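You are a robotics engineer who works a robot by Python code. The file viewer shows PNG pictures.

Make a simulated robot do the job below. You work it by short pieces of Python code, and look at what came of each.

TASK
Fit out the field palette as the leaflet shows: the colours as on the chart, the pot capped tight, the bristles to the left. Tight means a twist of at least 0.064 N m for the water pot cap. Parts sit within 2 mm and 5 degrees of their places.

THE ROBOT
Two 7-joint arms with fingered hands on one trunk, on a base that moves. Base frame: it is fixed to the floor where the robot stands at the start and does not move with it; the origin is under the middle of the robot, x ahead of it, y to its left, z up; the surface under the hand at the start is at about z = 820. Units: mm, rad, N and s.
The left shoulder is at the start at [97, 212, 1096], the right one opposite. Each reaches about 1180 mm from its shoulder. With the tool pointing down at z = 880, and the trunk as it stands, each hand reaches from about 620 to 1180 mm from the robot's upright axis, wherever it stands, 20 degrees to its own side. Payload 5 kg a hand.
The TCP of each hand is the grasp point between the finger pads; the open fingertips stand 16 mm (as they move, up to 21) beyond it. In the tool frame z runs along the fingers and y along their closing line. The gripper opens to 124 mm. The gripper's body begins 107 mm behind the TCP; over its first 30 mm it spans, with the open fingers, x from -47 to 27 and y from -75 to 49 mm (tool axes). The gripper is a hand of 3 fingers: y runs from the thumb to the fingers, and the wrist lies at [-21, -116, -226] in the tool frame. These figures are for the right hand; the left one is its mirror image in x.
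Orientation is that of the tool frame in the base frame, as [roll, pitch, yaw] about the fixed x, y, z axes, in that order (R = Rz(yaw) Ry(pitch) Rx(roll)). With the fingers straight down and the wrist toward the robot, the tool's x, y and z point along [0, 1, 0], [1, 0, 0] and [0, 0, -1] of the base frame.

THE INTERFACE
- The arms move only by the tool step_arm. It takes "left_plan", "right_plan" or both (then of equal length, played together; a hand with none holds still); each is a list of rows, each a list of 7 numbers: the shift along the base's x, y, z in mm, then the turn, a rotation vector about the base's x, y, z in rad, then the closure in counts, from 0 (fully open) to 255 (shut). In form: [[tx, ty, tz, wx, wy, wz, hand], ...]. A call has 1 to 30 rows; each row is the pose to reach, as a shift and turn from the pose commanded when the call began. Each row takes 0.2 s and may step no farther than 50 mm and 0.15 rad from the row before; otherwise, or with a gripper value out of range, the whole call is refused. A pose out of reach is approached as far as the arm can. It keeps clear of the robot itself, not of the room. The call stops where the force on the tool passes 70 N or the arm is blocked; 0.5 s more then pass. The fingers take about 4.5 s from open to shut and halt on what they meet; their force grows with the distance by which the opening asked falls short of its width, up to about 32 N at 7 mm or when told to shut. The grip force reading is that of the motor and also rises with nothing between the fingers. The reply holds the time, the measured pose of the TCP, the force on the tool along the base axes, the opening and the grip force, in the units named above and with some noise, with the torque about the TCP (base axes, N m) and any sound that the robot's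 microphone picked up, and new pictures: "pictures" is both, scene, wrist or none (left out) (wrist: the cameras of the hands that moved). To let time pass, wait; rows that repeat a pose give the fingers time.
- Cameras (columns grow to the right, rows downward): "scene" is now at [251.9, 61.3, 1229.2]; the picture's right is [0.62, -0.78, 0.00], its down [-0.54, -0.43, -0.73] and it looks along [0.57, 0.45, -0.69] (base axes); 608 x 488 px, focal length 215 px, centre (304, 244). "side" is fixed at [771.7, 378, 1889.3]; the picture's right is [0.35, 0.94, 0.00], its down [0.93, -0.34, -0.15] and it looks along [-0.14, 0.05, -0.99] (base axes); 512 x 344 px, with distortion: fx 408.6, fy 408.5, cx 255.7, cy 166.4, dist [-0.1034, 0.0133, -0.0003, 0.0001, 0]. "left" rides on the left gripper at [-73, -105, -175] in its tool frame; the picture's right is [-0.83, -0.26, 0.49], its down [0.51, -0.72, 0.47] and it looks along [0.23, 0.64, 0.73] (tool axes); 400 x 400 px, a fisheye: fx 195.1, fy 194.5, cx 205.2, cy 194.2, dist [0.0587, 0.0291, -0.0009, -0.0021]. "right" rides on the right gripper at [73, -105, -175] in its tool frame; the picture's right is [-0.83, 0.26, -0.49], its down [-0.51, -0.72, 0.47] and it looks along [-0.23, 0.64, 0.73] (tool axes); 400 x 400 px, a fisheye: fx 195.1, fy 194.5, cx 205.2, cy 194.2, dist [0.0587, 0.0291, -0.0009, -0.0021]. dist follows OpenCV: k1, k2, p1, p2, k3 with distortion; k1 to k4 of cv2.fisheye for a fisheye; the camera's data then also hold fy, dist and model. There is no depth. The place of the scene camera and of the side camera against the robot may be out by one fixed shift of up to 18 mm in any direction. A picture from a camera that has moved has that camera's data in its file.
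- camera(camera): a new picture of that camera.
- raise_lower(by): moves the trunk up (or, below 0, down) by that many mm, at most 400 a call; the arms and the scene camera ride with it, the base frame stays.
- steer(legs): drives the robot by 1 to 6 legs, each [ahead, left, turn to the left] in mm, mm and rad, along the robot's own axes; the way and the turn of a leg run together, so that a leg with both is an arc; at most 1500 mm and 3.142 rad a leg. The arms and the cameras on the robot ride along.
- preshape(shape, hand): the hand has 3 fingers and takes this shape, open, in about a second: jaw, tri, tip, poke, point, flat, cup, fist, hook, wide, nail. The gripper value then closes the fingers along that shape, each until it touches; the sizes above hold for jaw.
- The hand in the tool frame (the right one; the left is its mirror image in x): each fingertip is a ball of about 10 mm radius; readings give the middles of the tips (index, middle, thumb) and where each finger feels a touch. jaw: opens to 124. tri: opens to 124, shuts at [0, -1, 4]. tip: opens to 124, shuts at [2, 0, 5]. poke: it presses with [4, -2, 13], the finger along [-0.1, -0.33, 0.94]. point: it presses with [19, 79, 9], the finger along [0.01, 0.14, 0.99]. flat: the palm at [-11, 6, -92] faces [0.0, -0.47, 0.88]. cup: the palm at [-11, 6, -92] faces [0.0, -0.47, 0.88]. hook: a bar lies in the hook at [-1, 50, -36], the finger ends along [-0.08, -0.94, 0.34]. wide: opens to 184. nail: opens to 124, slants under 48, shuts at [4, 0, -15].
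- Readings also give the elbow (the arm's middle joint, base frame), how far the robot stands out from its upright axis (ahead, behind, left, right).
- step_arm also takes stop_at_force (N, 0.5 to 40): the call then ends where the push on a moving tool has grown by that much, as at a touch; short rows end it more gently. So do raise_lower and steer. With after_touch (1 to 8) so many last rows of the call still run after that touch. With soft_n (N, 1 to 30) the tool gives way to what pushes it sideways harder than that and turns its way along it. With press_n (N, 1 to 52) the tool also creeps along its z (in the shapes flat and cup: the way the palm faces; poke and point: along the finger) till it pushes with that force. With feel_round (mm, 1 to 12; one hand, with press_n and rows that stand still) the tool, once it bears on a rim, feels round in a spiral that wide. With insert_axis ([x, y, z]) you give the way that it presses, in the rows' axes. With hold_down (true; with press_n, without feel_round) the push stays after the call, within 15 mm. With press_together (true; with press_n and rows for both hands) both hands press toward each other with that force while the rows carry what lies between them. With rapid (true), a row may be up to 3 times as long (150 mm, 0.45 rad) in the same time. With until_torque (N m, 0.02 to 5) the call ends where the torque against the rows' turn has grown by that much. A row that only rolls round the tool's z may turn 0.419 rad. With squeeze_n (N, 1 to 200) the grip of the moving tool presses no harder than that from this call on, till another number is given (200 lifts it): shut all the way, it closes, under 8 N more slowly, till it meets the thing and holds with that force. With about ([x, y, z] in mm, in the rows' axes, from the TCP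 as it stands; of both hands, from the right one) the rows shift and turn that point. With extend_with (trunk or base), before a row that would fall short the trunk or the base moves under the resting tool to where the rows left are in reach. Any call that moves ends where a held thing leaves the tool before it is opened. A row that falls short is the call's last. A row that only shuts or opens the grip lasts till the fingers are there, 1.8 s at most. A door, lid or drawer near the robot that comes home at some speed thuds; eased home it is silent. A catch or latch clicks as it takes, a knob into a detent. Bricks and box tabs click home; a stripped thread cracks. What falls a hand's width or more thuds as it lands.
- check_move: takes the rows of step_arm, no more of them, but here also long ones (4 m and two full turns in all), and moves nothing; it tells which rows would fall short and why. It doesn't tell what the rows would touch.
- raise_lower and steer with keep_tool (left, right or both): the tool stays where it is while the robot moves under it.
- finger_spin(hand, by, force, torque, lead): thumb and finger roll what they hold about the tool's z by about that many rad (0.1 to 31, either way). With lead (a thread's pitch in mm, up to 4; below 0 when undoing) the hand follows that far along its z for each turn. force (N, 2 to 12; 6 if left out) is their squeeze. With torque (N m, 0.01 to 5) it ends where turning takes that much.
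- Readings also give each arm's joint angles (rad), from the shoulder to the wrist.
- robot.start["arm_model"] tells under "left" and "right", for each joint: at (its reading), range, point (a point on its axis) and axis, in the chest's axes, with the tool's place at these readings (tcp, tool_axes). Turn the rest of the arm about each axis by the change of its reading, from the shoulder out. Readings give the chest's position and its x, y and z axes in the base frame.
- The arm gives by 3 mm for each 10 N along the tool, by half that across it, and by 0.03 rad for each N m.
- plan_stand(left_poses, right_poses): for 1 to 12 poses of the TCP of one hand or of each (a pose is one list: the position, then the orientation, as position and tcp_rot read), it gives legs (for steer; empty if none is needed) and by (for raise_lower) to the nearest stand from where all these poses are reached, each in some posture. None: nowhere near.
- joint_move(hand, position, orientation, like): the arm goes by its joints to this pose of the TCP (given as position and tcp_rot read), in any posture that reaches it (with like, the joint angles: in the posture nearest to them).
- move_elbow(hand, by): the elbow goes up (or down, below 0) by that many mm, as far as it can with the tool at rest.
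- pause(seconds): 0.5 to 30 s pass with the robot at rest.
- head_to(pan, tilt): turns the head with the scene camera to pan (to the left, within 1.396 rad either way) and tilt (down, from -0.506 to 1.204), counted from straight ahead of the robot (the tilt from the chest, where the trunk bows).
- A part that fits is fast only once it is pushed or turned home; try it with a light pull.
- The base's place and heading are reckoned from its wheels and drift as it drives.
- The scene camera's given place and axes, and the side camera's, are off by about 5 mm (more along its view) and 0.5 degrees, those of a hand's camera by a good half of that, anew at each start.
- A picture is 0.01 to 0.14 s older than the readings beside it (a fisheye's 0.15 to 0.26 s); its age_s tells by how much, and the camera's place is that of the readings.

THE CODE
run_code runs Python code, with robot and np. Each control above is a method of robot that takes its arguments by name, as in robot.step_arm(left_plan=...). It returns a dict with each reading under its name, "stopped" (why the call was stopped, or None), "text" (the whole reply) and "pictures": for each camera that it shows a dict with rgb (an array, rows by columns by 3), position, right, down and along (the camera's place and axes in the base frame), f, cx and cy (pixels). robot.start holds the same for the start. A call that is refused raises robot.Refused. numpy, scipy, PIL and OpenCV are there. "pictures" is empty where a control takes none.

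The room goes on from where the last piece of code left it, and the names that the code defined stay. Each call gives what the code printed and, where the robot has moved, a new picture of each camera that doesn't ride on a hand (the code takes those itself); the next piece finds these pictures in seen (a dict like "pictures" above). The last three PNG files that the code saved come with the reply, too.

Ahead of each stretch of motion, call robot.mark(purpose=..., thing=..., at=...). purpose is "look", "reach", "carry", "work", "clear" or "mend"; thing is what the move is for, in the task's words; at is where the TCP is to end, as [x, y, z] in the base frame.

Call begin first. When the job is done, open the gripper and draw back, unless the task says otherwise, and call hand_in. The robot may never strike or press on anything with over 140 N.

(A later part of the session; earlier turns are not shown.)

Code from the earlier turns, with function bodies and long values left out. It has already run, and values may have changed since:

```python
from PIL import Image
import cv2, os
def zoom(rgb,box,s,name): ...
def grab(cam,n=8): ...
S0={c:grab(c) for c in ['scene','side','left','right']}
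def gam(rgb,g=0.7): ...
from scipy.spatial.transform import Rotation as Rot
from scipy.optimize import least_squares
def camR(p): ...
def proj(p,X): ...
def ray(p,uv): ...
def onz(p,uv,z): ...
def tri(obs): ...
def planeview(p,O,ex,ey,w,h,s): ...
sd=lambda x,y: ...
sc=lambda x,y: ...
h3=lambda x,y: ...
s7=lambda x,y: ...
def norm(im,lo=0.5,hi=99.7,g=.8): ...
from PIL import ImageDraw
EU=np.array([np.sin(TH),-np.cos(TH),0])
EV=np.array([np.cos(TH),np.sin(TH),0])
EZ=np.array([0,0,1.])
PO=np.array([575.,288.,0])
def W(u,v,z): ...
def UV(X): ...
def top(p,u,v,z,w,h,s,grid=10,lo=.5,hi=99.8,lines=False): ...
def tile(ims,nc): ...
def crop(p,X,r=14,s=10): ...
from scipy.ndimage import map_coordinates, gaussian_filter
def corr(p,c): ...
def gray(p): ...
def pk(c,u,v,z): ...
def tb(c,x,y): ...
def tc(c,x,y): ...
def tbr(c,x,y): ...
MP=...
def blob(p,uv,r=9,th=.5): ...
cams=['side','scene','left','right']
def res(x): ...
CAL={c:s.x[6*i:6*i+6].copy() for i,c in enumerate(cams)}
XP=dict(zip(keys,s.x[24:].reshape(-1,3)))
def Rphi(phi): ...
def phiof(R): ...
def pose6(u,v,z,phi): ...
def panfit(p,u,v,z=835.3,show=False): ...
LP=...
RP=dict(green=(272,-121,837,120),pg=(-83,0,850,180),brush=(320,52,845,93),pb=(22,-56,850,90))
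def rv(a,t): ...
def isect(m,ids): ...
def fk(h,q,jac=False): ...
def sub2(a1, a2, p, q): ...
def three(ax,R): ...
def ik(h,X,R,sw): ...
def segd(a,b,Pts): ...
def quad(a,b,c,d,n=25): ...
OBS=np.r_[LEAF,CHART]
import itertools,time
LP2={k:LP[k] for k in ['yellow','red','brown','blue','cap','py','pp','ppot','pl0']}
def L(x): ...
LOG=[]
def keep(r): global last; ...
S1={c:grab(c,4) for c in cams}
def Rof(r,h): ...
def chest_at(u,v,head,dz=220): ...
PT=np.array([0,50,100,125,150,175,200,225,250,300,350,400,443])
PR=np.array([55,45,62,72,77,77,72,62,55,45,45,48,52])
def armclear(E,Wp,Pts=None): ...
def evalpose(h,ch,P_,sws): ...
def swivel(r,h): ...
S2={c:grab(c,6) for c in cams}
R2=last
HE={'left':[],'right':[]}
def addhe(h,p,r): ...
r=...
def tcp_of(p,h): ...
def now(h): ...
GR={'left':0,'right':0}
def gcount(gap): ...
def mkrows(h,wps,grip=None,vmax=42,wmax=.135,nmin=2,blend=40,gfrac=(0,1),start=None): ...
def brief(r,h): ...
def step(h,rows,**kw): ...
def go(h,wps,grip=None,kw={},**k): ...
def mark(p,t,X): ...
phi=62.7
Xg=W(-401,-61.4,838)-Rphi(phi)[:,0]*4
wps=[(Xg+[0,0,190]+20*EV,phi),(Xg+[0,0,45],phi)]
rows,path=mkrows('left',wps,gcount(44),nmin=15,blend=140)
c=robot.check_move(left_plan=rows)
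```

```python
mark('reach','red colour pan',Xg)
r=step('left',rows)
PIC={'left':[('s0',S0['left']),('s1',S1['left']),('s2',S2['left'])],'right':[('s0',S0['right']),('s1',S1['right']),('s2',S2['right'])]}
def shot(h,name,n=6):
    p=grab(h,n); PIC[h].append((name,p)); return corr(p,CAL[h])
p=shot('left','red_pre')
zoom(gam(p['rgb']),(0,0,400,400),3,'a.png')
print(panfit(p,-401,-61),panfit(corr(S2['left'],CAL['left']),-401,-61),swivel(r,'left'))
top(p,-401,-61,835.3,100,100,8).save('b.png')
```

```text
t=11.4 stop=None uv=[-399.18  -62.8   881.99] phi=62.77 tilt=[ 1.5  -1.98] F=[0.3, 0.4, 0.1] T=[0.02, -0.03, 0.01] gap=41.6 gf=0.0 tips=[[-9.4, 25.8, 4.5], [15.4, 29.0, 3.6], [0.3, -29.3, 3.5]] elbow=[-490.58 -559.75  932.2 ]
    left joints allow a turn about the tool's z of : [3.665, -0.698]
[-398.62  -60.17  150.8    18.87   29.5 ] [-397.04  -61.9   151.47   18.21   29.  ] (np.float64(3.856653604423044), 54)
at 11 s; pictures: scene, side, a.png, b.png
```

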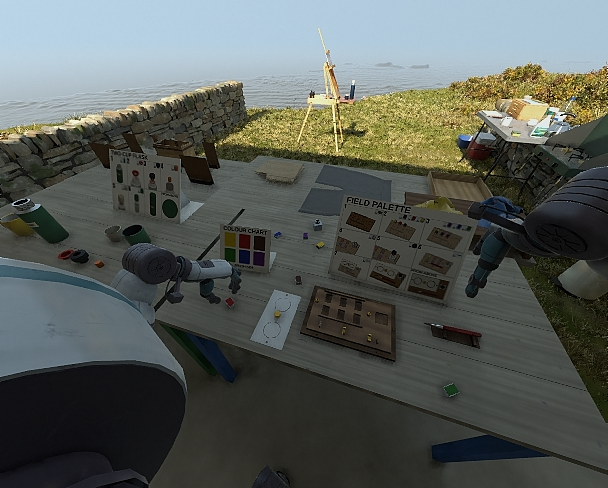

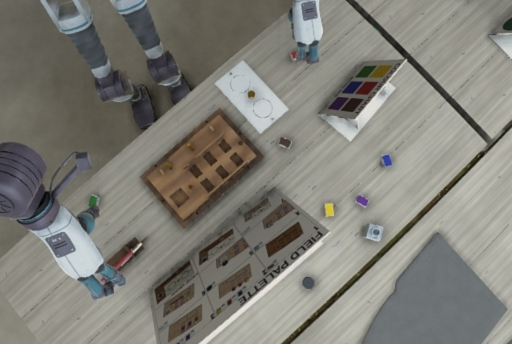

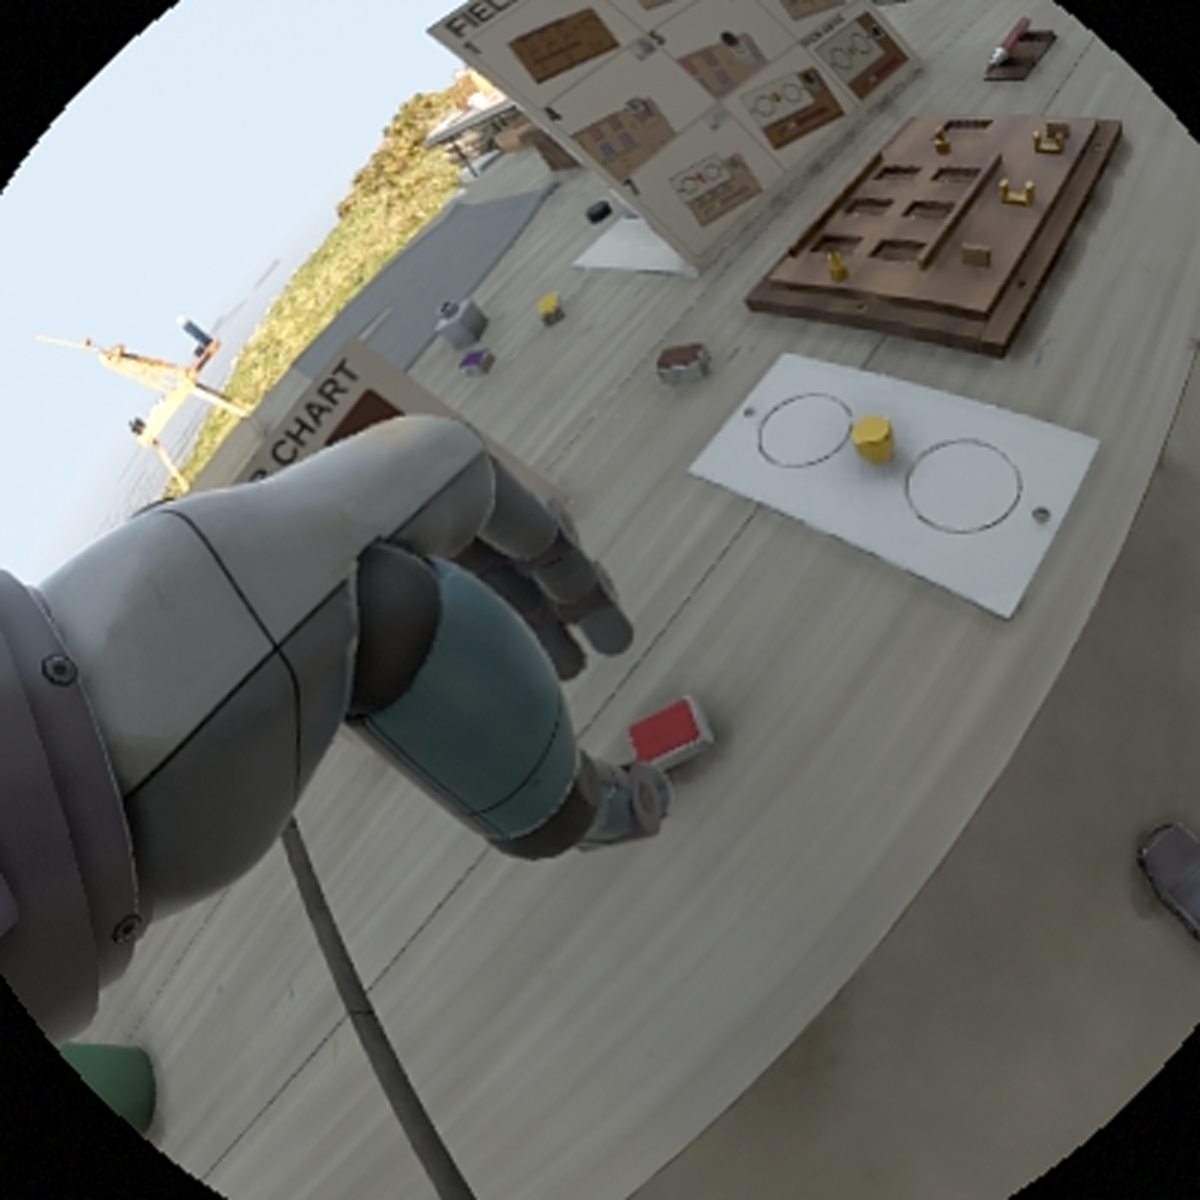

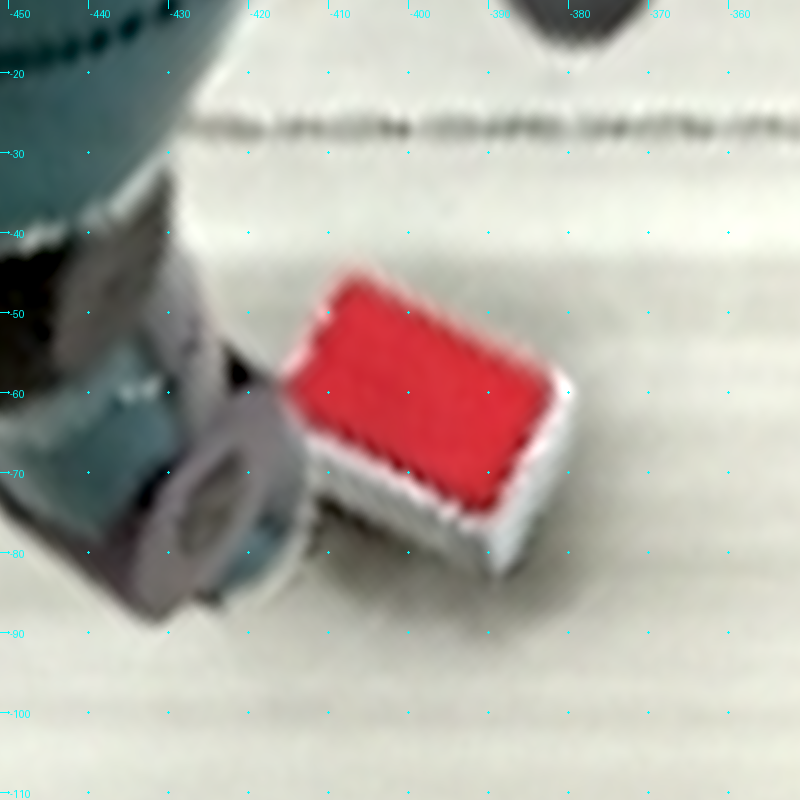

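```python
def samp(p,X,img=None):
    q=proj(p,X); im=gray(p) if img is None else img
    return map_coordinates(im,[q[...,1],q[...,0]],order=3,mode='nearest')
def WW(U,z): 
    U=np.asarray(U); return PO+U[...,0:1]*EU+U[...,1:2]*EV+z*EZ
def rectfit(p,u,v,z,w,l,ang=0,img=None,pol=1,rng=3.5,fixsize=False,fixang=False,sides=(0,1,2,3),ok=None,it=2,dbg=None):
    # w along the direction ang, l across; pol=1: outside is brighter
    x=np.array([u,v,ang,w,l],float)
    for _ in range(it):
        a=np.radians(x[2]); e1=np.array([np.cos(a),np.sin(a)]); e2=np.array([-e1[1],e1[0]]); E=[];SI=[];G=[]
        t=np.linspace(-rng,rng,57)
        for si,(n,d,hn,hd) in enumerate([(e1,e2,x[3]/2,x[4]/2),(e2,e1,x[4]/2,x[3]/2),(-e1,e2,x[3]/2,x[4]/2),(-e2,e1,x[4]/2,x[3]/2)]):
            if si not in sides: continue
            s=np.arange(-hd+2.5,hd-2.4,1.); B=x[:2]+n*hn+s[:,None]*d
            I=samp(p,WW(B[:,None]+t[None,:,None]*n,z),img); g=pol*np.gradient(I,axis=1)
            for j in range(len(s)):
                k=g[j].argmax()
                if k<2 or k>54: continue
                wt=np.clip(g[j]-.55*g[j,k],0,None)*(np.abs(t-t[k])<2.2); P_=B[j]+n*(wt@t)/wt.sum()
                if ok is not None and not ok(proj(p,WW(P_,z))): continue
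                E.append(P_); SI.append(si); G.append(g[j,k])
        E=np.array(E);SI=np.array(SI);G=np.array(G); m=G>.3*np.median(G); E=E[m];SI=SI[m]
        def f(y):
            a=np.radians(y[2])+SI*np.pi/2; r=(E[:,0]-y[0])*np.cos(a)+(E[:,1]-y[1])*np.sin(a)-np.where(SI%2==0,y[3],y[4])/2
            return np.r_[r,(y[3]-w)*(30 if fixsize else .1),(y[4]-l)*(30 if fixsize else .1),(y[2]-ang)*(30 if fixang else 0)]
        s=least_squares(f,x,loss='soft_l1',f_scale=.3); x=s.x; rng=min(rng,2.5)
    if dbg is not None: dbg.append(E)
    return x,float(np.median(np.abs(s.fun)))
def ringfit(p,u,v,z,R=26.3):
    x=np.array([u,v,R]); a=np.linspace(0,2*np.pi,90,endpoint=False); n=np.c_[np.cos(a),np.sin(a)]
    for rng in [6,3]:
        t=np.linspace(-rng,rng,61); I=samp(p,WW(x[:2]+n[:,None]*(x[2]+t)[None,:,None],z)); k=I.argmin(1); E=x[:2]+n*(x[2]+t[k])[:,None]; E=E[(k>1)&(k<59)]
        s=least_squares(lambda y:np.linalg.norm(E-y[:2],axis=1)-y[2],x,loss='cauchy',f_scale=.4); x=s.x
    return x,float(np.median(np.abs(s.fun)))
COL=dict(red=[1,-.5,-.5],brown=[1,-.4,-.6],yellow=[.55,.45,-1],green=[-.5,1,-.5],blue=[-.55,-.45,1],purple=[.25,-1,.75])
def chroma(p,k): return p['rgbf']@np.array(COL[k])
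ANG=dict(red=152.3,brown=110.5,yellow=54,green=32.5,blue=63,purple=106)
def paint(p,k,u,v,z=835.3,ang=None,**kw): return rectfit(p,u,v,z,29,18.5,ANG[k] if ang is None else ang,chroma(p,k),-1,**kw)
FT={k:UV(XP[k]) for k in XP}; FT['p10']=FT['p00']+[0,-47.5,0]
OB=[]   # (cam, stand, picture, feature, pixel, sigma)
for k in MP:
    if k[0] in 'LC' or k in ['holeF','holeN','knob','ferr','pottop']:
        for c,uv in MP[k].items(): OB.append((c,0,S0[c],k,uv,.8 if k[0] in 'LC' else .35))
DR={0:np.zeros(3),1:np.array([-3.,0,0])}; STAND=1
def true_cam(c,p,st,cal=None,dr=None):
    q=corr(p,CAL[c] if cal is None else cal)
    if c=='side': return q
    d=DR[st] if dr is None else dr; Rz=rv(EZ,d[2]/1000)
    q['position']=PO0+Rz@(q['position']-PO0)+d[0]*EU0+d[1]*EV0
    for a in ['right','down','along']: q[a]=Rz@q[a]
    return q
PO0,EU0,EV0=PO.copy(),EU.copy(),EV.copy()
def frame(st):
    global PO,EU,EV
    if st is None: PO,EU,EV=PO0.copy(),EU0.copy(),EV0.copy(); return
    d=DR[st]; Rz=rv(EZ,-d[2]/1000); PO=PO0-Rz@(d[0]*EU0+d[1]*EV0); EU=Rz@EU0; EV=Rz@EV0
def observe(c,st,p,names,verbose=True):
    frame(None); q=true_cam(c,p,st)
    for k in names:
        u,v,z=FT[k]
        if k in COL: x,e=paint(q,k,u,v,z,rng=4.5,it=3)
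        elif k.startswith('ring'): x,e=ringfit(q,u,v,z)
        elif k=='ppot': x,e=rectfit(q,u,v,z,37.5,37.5,0,fixang=True)
        else: x,e=rectfit(q,u,v,z,22,33,0,fixang=True)
        if verbose: print(c,st,k,x,round(e,2))
        OB.append((c,st,p,k,proj(q,W(x[0],x[1],z)),.12 if k.startswith('ring') else .22))
    frame(STAND)
PK=['p00','p01','p02','p10','p11','p12','ppot']; RG=['ringF','ringN']
observe('side',0,S0['side'],PK+RG+['red','brown','yellow','blue','purple'])
observe('scene',0,S0['scene'],PK[:3]+['ppot']+RG+['red','green'],False)
observe('left',0,S0['left'],PK+RG+['red','brown','yellow','purple'])
observe('left',0,S1['left'],PK+RG+['red','brown','yellow','purple'],False)
for S,st in [(S0,0),(S1,0),(S2,1)]: observe('right',st,S['right'],['p01','p02','p11','p12','ppot','green'],st==1)
observe('left',1,S2['left'],['ringF','red','brown','yellow','purple','blue'])
observe('left',1,PIC['left'][-1][1],RG+['red','brown'])
SIG={'side':[12]*3+[7]*3,'scene':[12]*3+[7]*3,'left':[2,2,3]+[4]*3,'right':[2,2,3]+[4]*3}
EXTRA=[]
def BA():
    frame(None); ks=sorted({o[3] for o in OB if sum(b[3]==o[3] for b in OB)>1}); sts=[s for s in DR if s]; n0=24+3*len(sts)
    groups={}
    for o in OB:
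        if o[3] in ks: groups.setdefault(id(o[2]),[]).append(o)
    G=[(g[0][0],g[0][1],g[0][2],[ks.index(o[3]) for o in g],np.array([o[4] for o in g]),np.array([o[5] for o in g])) for g in groups.values()]
    def f(x):
        cc=dict(zip(cams,x[:24].reshape(4,6))); dr={0:np.zeros(3),**dict(zip(sts,x[24:n0].reshape(-1,3)))}; F=x[n0:].reshape(-1,3); X=PO+F[:,:1]*EU+F[:,1:2]*EV+F[:,2:]*EZ
        r=[cc[c]/SIG[c] for c in cams]+[x[24:n0]/10]
        for c,st,p,ix,uv,sg in G: r.append(((proj(true_cam(c,p,st,cc[c],dr[st]),X[ix])-uv)/sg[:,None]).ravel())
        for e in EXTRA: r.append(np.atleast_1d(e(cc,dict(zip(ks,F)))))
        return np.concatenate(r)
    s=least_squares(f,np.r_[np.concatenate([CAL[c] for c in cams]),np.concatenate([DR[s] for s in sts]),np.concatenate([FT[k] for k in ks])],loss='soft_l1')
    sd_=np.sqrt(np.diag(np.linalg.inv(s.jac.T@s.jac)))
    for i,c in enumerate(cams): CAL[c]=s.x[6*i:6*i+6].copy(); print(c,CAL[c],sd_[6*i:6*i+6])
    for i,t in enumerate(sts): DR[t]=s.x[24+3*i:27+3*i].copy()
    print('drift',DR,'rms',np.sqrt(np.mean(s.fun**2)))
    for i,k in enumerate(ks): FT[k]=s.x[n0+3*i:n0+3*i+3].copy()
    print({k:FT[k].round(1).tolist() for k in ks if k[0] not in 'LC'})
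    frame(STAND)
BA()
p=corr(PIC['left'][-1][1],CAL['left']); print(paint(p,'red',*FT['red'])); print(UV(now('left')[0]))
```

```text
side 0 p00 [-82.76  48.95   0.    22.21  34.95] 0.2
side 0 p01 [-32.25  48.83   0.    21.57  35.3 ] 0.17
side 0 p02 [18.01 48.95  0.   21.66 35.18] 0.19
side 0 p10 [-82.61   1.81  -0.    21.93  31.03] 0.31
side 0 p11 [-32.23   0.3   -0.    21.88  33.87] 0.2
side 0 p12 [17.94  0.43  0.   21.81 33.03] 0.21
side 0 ppot [93.53 24.25 -0.   38.21 38.03] 0.24
side 0 ringF [-228.99  -12.54   26.11] 0.23
side 0 ringN [-229.22 -104.91   26.28] 0.49
side 0 red [-400.83  -60.98  152.08   29.26   18.71] 0.08
side 0 brown [-208.15   98.79  113.99   26.07   16.1 ] 0.29
side 0 yellow [-173.76  305.68   54.29   29.8    18.75] 0.1
side 0 blue [-376.9   314.71   63.05   29.9    19.09] 0.07
side 0 purple [-253.89  346.1   107.95   29.61   18.6 ] 0.09
left 0 p00 [-82.66  46.72  -0.    23.28  31.97] 0.13
left 0 p01 [-32.55  47.34   0.    22.46  33.21] 0.3
left 0 p02 [17.55 48.03 -0.   22.34 34.21] 0.28
left 0 p10 [-82.79   0.99   0.    22.54  33.49] 0.13
left 0 p11 [-32.28   1.35  -0.    22.5   33.51] 0.16
left 0 p12 [17.87  0.5   0.   22.67 32.47] 0.22
code17:20: RuntimeWarning: invalid value encountered in divide
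  wt=np.clip(g[j]-.55*g[j,k],0,None)*(np.abs(t-t[k])<2.2); P_=B[j]+n*(wt@t)/wt.sum()
left 0 ppot [93.29 24.6  -0.   37.06 39.76] 0.13
left 0 ringF [-229.22  -12.55   26.14] 0.22
left 0 ringN [-229.7  -105.04   26.11] 0.19
left 0 red [-400.89  -61.45  152.63   29.68   18.46] 0.15
left 0 brown [-208.23   98.99  113.97   28.06   17.1 ] 0.31
left 0 yellow [-174.2   306.26   57.03   29.72   18.52] 0.22
left 0 purple [-254.43  347.38  105.29   29.84   19.24] 0.16
right 1 p01 [-34.18  45.26   0.    22.05  32.57] 0.13
right 1 p02 [15.97 45.5   0.   22.1  33.69] 0.13
right 1 p11 [-33.91  -0.65   0.    22.17  32.88] 0.13
right 1 p12 [16.26 -0.99  0.   22.01 32.74] 0.17
right 1 ppot [91.4  22.52  0.   38.09 38.82] 0.18
right 1 green [ 270.63 -123.01   31.67   28.52   18.48] 0.16
left 1 ringF [-228.59  -12.42   25.99] 0.2
left 1 red [-400.06  -61.75  152.07   29.65   18.6 ] 0.06
left 1 brown [-207.43   98.12  114.91   27.57   17.56] 0.21
left 1 yellow [-173.72  305.47   54.37   30.51   18.38] 0.11
left 1 purple [-253.47  347.16  105.87   30.64   18.92] 0.23
left 1 blue [-376.07  315.26   63.92   30.17   19.12] 0.09
left 1 ringF [-229.95  -10.57   26.23] 0.11
left 1 ringN [-230.55 -103.52   26.14] 0.2
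left 1 red [-401.71  -60.42  152.22   29.86   19.02] 0.05
left 1 brown [-208.98  100.8   111.82   29.18   19.01] 0.36
side [-10.75   0.88   3.36  -2.6   -0.23  10.98] [5.17 4.6  2.55 4.22 4.4  3.19]
scene [10.07  0.5  -7.51 -0.78 10.71  4.55] [3.28 2.58 2.54 3.96 4.99 2.92]
left [-0.21  0.57  0.95  8.7   1.25  3.31] [1.72 1.75 2.51 3.12 2.55 1.58]
right [ 0.39  0.2  -2.19 -8.59  2.47  5.41] [1.75 1.77 2.57 5.53 4.09 3.28]
drift {0: array([0., 0., 0.]), 1: array([-1.35,  1.36,  1.56])} rms 0.8364578614630769
{'blue': [-370.2, 314.1, 839.5], 'brown': [-205.2, 97.7, 838.2], 'ferr': [274.4, 44.3, 845.3], 'green': [271.0, -124.9, 837.6], 'holeF': [-226.6, 27.2, 826.0], 'holeN': [-229.4, -143.0, 825.6], 'knob': [-228.0, -57.7, 843.7], 'p00': [-81.2, 45.5, 840.6], 'p01': [-31.4, 45.1, 840.8], 'p02': [18.6, 44.9, 840.6], 'p10': [-81.5, -0.4, 839.8], 'p11': [-31.6, -1.3, 841.1], 'p12': [18.3, -1.9, 840.8], 'pottop': [-211.0, 419.7, 868.5], 'ppot': [93.4, 20.9, 841.4], 'purple': [-248.3, 344.2, 839.3], 'red': [-398.2, -59.5, 837.0], 'ringF': [-227.2, -12.4, 825.7], 'ringN': [-228.6, -104.3, 825.2], 'yellow': [-169.1, 303.2, 839.1]}
(array([-397.85,  -59.95,  151.66,   29.55,   18.87]), 0.048343883011042976)
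[-400.43  -62.06  881.99]
at 11 s; pictures: none, as the robot has not moved
```

```python
def handview(h,p,r=None,box=(165,185,265,285),s=10,extra=[]):
    r=r or last; X,R=now(h); x0,y0,x1,y1=box
    I=Image.fromarray(norm(cv2.resize(p['rgbf'][y0:y1,x0:x1].astype(np.float32),None,fx=s,fy=s,interpolation=cv2.INTER_CUBIC),.2,99.9,.7)); d=ImageDraw.Draw(I)
    def px(P_): return (proj(p,P_)-[x0,y0]+.5)*s
    for t in r[h+'_fingertips']:
        c=X+R@t; n=c-p['position']; n/=np.linalg.norm(n); e1=np.cross(n,EZ); e1/=np.linalg.norm(e1); e2=np.cross(n,e1)
        for a in np.linspace(0,6.28,24): 
            x,y=px(c+9*(np.cos(a)*e1+np.sin(a)*e2)); d.ellipse([x-1.5,y-1.5,x+1.5,y+1.5],fill='yellow')
    for pl,col in extra: d.line([tuple(q) for q in px(np.array(list(pl)+[pl[0]]))],fill=col)
    return I
def rect(u,v,z,w,l,ang=0):
    a=np.radians(ang); e1=np.array([np.cos(a),np.sin(a)]); e2=np.array([-e1[1],e1[0]])
    return WW(np.array([[u,v]+sx*w/2*e1+sy*l/2*e2 for sx,sy in [(1,1),(-1,1),(-1,-1),(1,-1)]]),z)
phi=62; Xg=W(-398.1,-60,837.3)-Rphi(phi)@[3.3,-.5,0]
r=go('left',[(Xg+[0,0,20],phi),(Xg,phi)],gcount(38),vmax=8,kw=dict(stop_at_force=3))
p=shot('left','red_low'); x,e=paint(p,'red',*FT['red']); print(x,e)
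handview('left',p,extra=[(rect(x[0],x[1],FT['red'][2],32,21,x[2]),'cyan'),(rect(x[0],x[1],FT['red'][2]-15,32,21,x[2]),'green')]).save('a.png')
```

```text
t=13.8 stop=None uv=[-394.6   -61.69  836.87] phi=61.79 tilt=[-1.02  3.81] F=[0.0, 0.0, -0.3] T=[0.0, 0.02, 0.01] gap=39.8 gf=0.1 tips=[[-9.1, 28.5, 4.7], [14.7, 29.4, 4.9], [0.2, -30.0, 1.9]] elbow=[-478.23 -578.47  927.4 ]
    left joints allow a turn about the tool's z of : [3.665, -0.698]
[-398.74  -60.81  151.79   27.05   17.11] 0.480981938153775
at 14 s; pictures: scene, side, a.png
```

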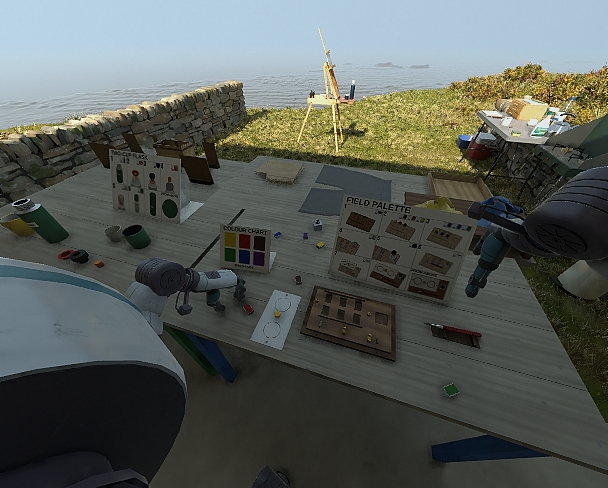

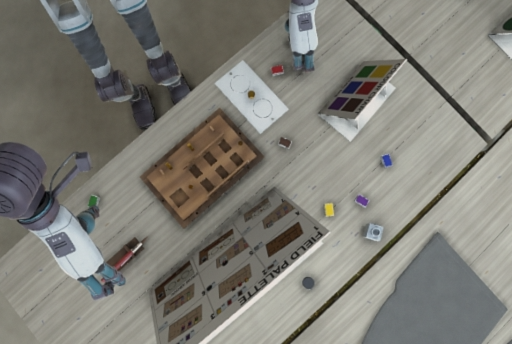

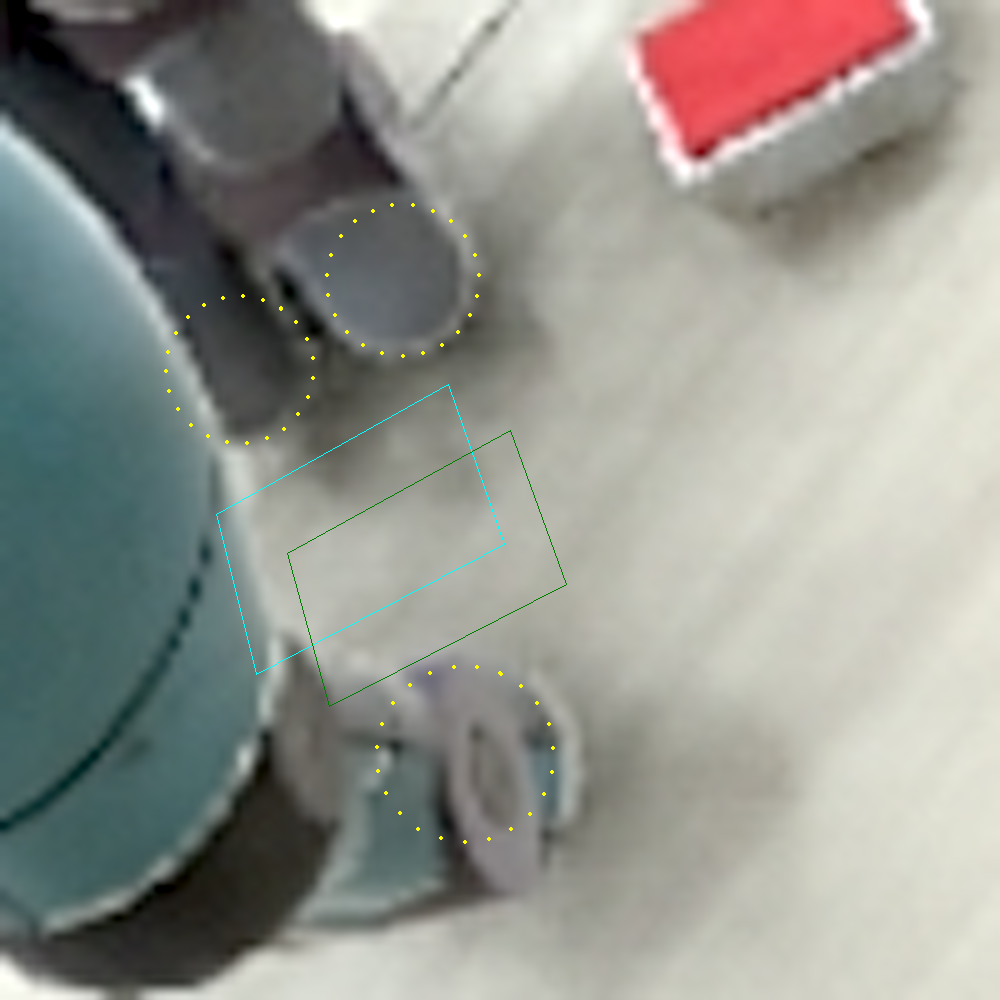

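```python
print(r['text'])
S3={c:grab(c,6) for c in ['side','scene']}
frame(None); q=true_cam('side',S3['side'],1); g=UV(onz(q,blob(q,(278,70)),836)); print(g,panfit(q,g[0],g[1])); frame(1)
print(panfit(p,g[0],g[1]))
d=np.abs(S3['side']['rgbf']-S2['side']['rgbf']*S3['side']['rgbf'].mean()/S2['side']['rgbf'].mean())
zoom(np.clip(d*4,0,255).astype(np.uint8),(0,0,512,344),2,'b.png')
zoom(gam(p['rgb']),(0,0,400,400),3,'a.png')
```

```text
clock: 13.8
left_position: [372.1, 630.4, 837.4]
left_tcp_rot: [3.141, -0.002, 1.452]
left_wrist_force: [0.0, 0.0, -0.3]
left_torque: [0.0, 0.02, 0.01]
left_finger_gap: 39.8
left_gripper_force: 0.1
left_shape: jaw
left_fingertips: [[-9.1, 28.5, 4.7], [14.7, 29.4, 4.9], [0.2, -30.0, 1.9]]
left_joint angles: [-0.255, 0.286, 0.74, 2.321, 0.878, -1.351, -0.401]
left_elbow: [-138.9, 520.3, 927.4]
right_position: [708.5, 82.4, 1101.6]
right_tcp_rot: [-3.142, 0.0, 1.568]
right_wrist_force: [0.4, -0.9, -0.5]
right_torque: [-0.05, 0.02, 0.03]
right_finger_gap: 123.7
right_gripper_force: 0.0
right_shape: jaw
right_fingertips: [[8.8, 71.1, 3.6], [-16.2, 72.4, 4.3], [0.1, -71.6, 1.6]]
right_joint angles: [1.595, 0.702, -1.204, 2.105, 0.827, -1.646, 1.237]
right_elbow: [459.2, -347.3, 1217.8]
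left joints allow a turn about the tool's z of: [3.665, -0.698]
trunk travel left (down, up): [-505.0, 58.0]
robot x, y, heading: [43.1, 150.0, -0.005]
stands out: [761.0, 269.0, 576.0, 582.0]
chest position: [69.7, 148.7, 1325.8]
chest axes: [[0.9479, -0.003, -0.3186], [0.0032, 1.0, 0.0], [0.3186, -0.001, 0.9479]]
head pan, tilt: [0.675, 0.757]
[-327.9   -64.29  836.  ] [-328.18  -64.46  152.33   17.96   27.93]
[-327.07  -64.52  151.38   18.77   28.94]
at 14 s; pictures: b.png, a.png
```

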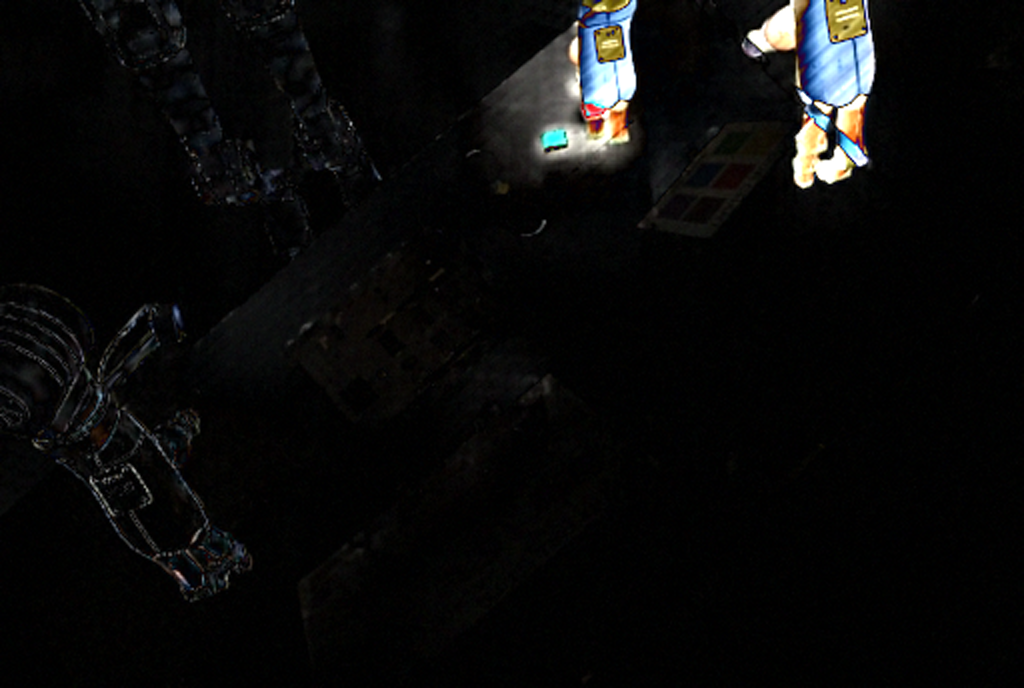

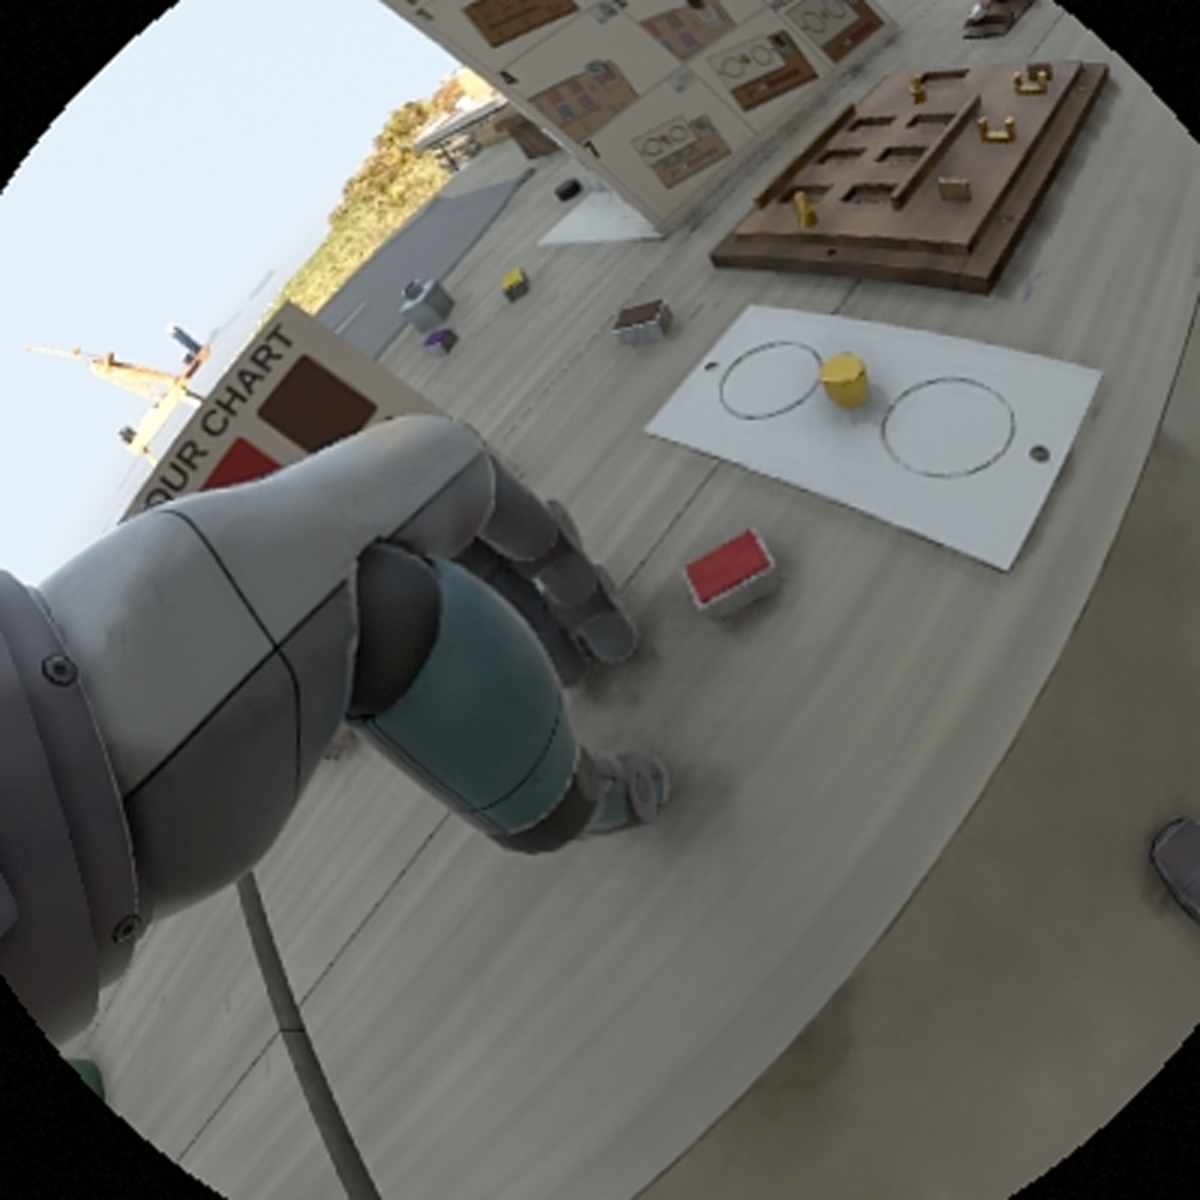

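```python
x,e=paint(p,'red',-327.3,-64.5,836.2); print(x,e)
X0,_=now('left'); phi=62; Xg=W(-327.4,-64.5,837.3)-Rphi(phi)@[3,-.5,0]
mark('mend','red colour pan',Xg)
r=go('left',[(X0+[0,0,34],phi),(Xg+[0,0,34],phi),(Xg,phi)],vmax=17,blend=24)
p=shot('left','red_low2'); x,e=paint(p,'red',-327.4,-64.5,836.2); print(x,e)
handview('left',p,extra=[(rect(x[0],x[1],836.2,32,21,x[2]),'cyan'),(rect(x[0],x[1],836.2-15,32,21,x[2]),'green')]).save('a.png')
```

```text
[-327.44  -65.22  150.25   29.27   18.88] 0.06369902416776618
t=16.2 stop=None uv=[-325.13  -64.52  838.14] phi=62.25 tilt=[ 0.31 -3.55] F=[0.1, -0.1, 0.6] T=[0.01, -0.02, 0.01] gap=39.8 gf=0.2 tips=[[-9.1, 28.5, 4.7], [14.7, 29.4, 4.9], [0.2, -30.0, 1.9]] elbow=[-449.72 -570.43  907.8 ]
    left joints allow a turn about the tool's z of : [3.84, -0.524]
[-326.3   -65.15  149.94   29.76   18.91] 0.06572035778117602
at 16 s; pictures: scene, side, a.png
```

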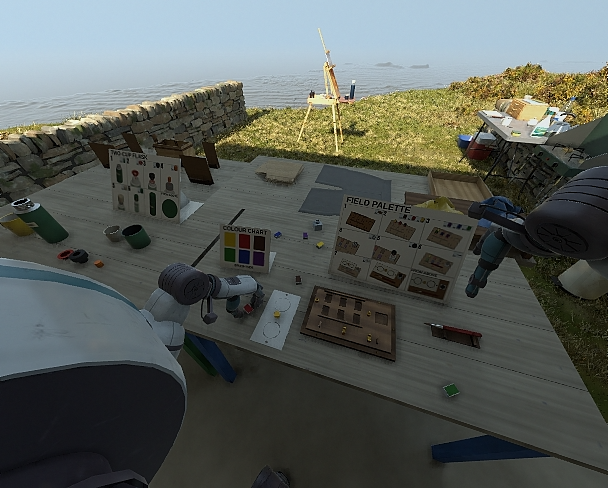

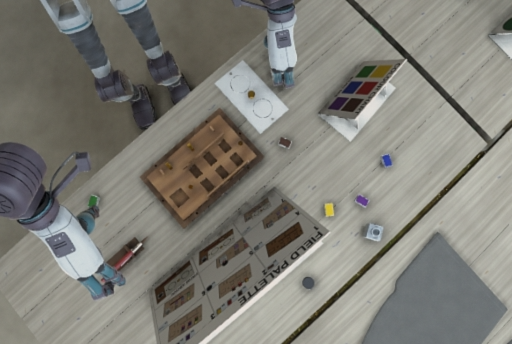

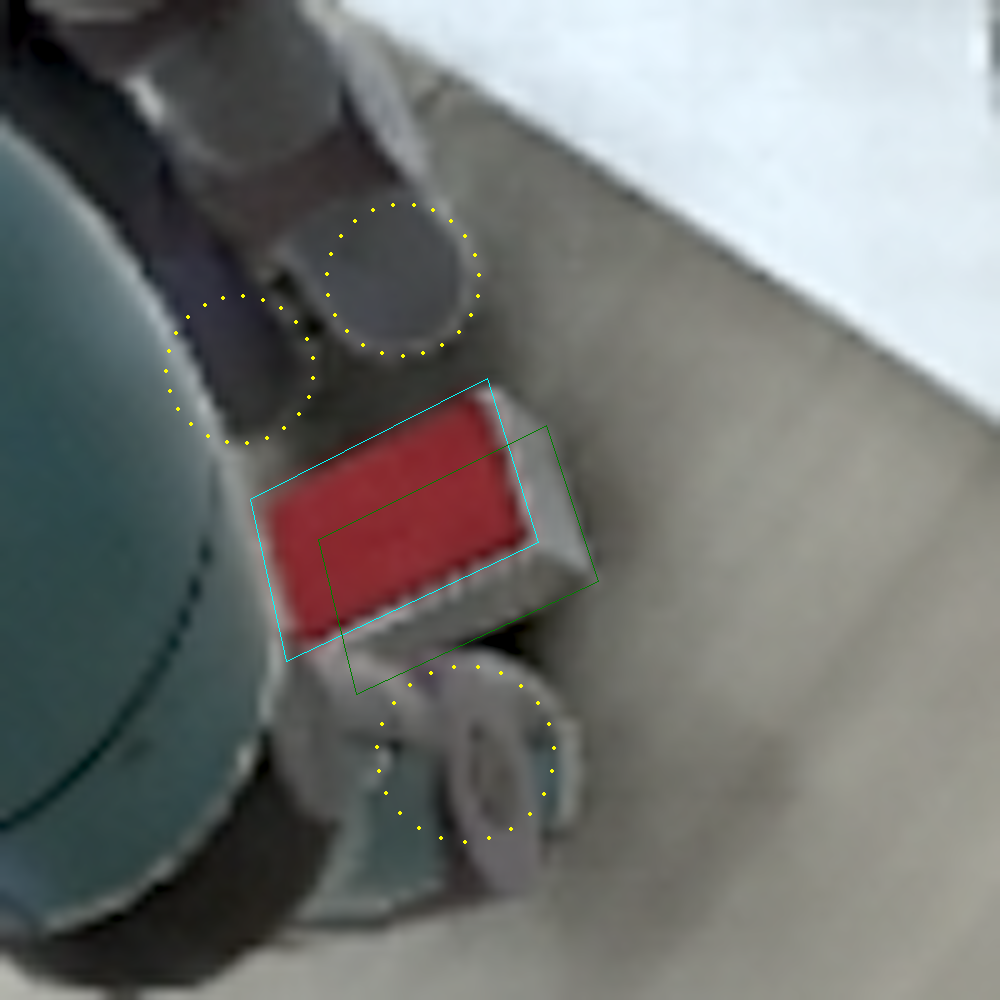

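```python
phi=60.5; Xg=W(-326.3,-65.15,836.4)-Rphi(phi)@[3,-.5,0]
mark('reach','red colour pan',Xg)
rows,_=mkrows('left',[(Xg,phi)],nmin=1); rows=[rows[-1][:6]+[190.],rows[-1][:6]+[255.]]
r=step('left',rows,squeeze_n=8)
p=shot('left','red_grip'); x,e=paint(p,'red',-326.3,-65.15,836.2); print(x,e)
handview('left',p,extra=[(rect(x[0],x[1],836.2,32,21,x[2]),'cyan'),(rect(x[0],x[1],836.2-15,32,21,x[2]),'green')]).save('a.png')
```

```text
t=18.0 stop=None uv=[-323.22  -67.24  835.41] phi=60.56 tilt=[-2.66  4.34] F=[-1.5, -1.1, -0.7] T=[0.01, 0.0, -0.02] gap=17.9 gf=7.9 tips=[[-8.5, 15.9, 5.5], [15.5, 16.0, 4.7], [0.2, -21.0, 2.7]] elbow=[-453.58 -570.95  913.3 ]
    left_touch : [[-8.1, 9.1, 5.7], [14.9, 7.8, 4.1], [-0.3, -13.0, 3.4]]
    left joints allow a turn about the tool's z of : [3.84, -0.524]
[-325.69  -67.29  150.06   25.97   17.21] 0.20498300487148846
at 18 s; pictures: scene, side, a.png
```

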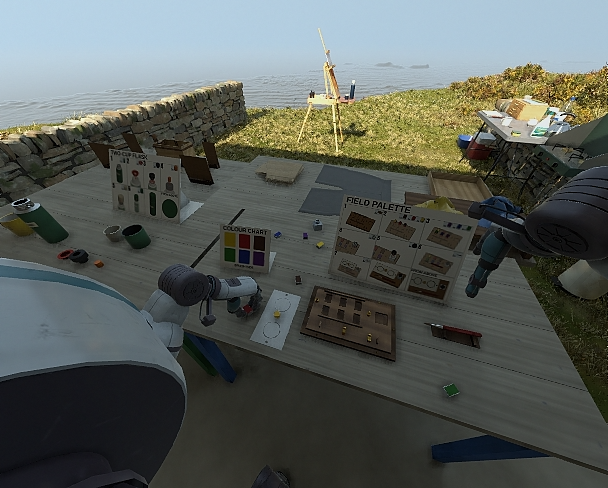

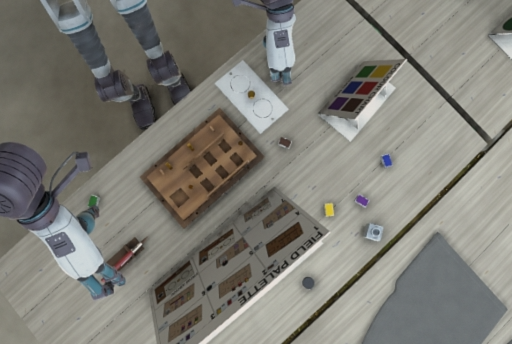

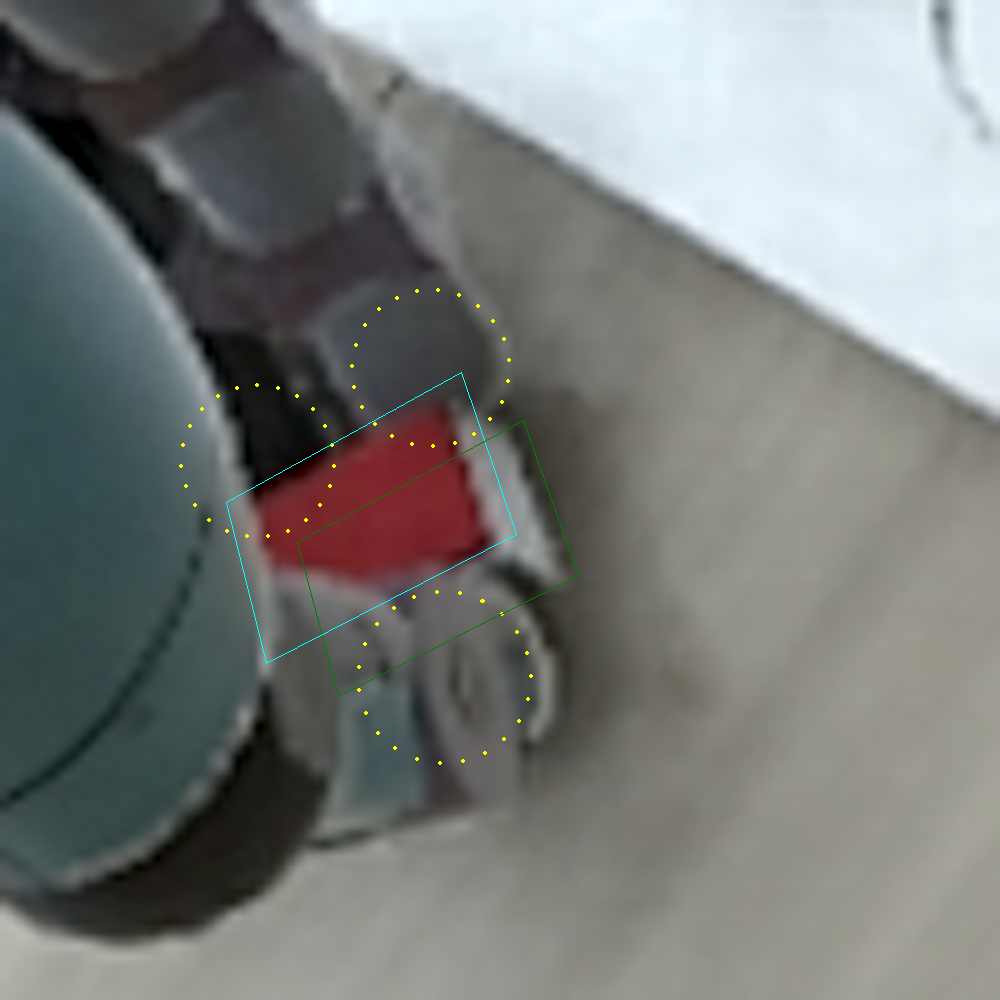

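```python
X0,_=now('left'); Xp=W(-31.6,46.5,872)-Rphi(0)@[4,-2.4,0]
mark('carry','red colour pan',Xp-[0,0,22])
r=go('left',[(X0+[0,0,55],60),(Xp+[-0,0,24]-30*EU,0),(Xp,0)],vmax=35,blend=50)
p=shot('left','red_over'); zoom(gam(p['rgb']),(0,0,400,400),3,'a.png')
handview('left',p,extra=[(rect(*FT['p01'],22,33),'cyan')]).save('b.png')
top(p,-10,0,FT['p01'][2],300,190,5.5,10).save('c.png')
```

```text
t=21.1 stop=None uv=[-29.45  42.46 872.26] phi=0.00 tilt=[-2.97 -6.3 ] F=[0.3, -0.4, 0.8] T=[-0.03, -0.01, 0.02] gap=16.8 gf=7.9 tips=[[-8.5, 15.9, 5.5], [15.5, 16.0, 4.7], [-0.3, -20.6, 3.4]] elbow=[-404.68 -236.42  906.2 ]
    left_touch : [[-8.0, 8.1, 5.6], [15.7, 7.6, 5.1], [0.1, -13.1, 3.1]]
    left joints allow a turn about the tool's z of : [3.142, -2.793]
at 21 s; pictures: scene, side, a.png, b.png, c.png
```

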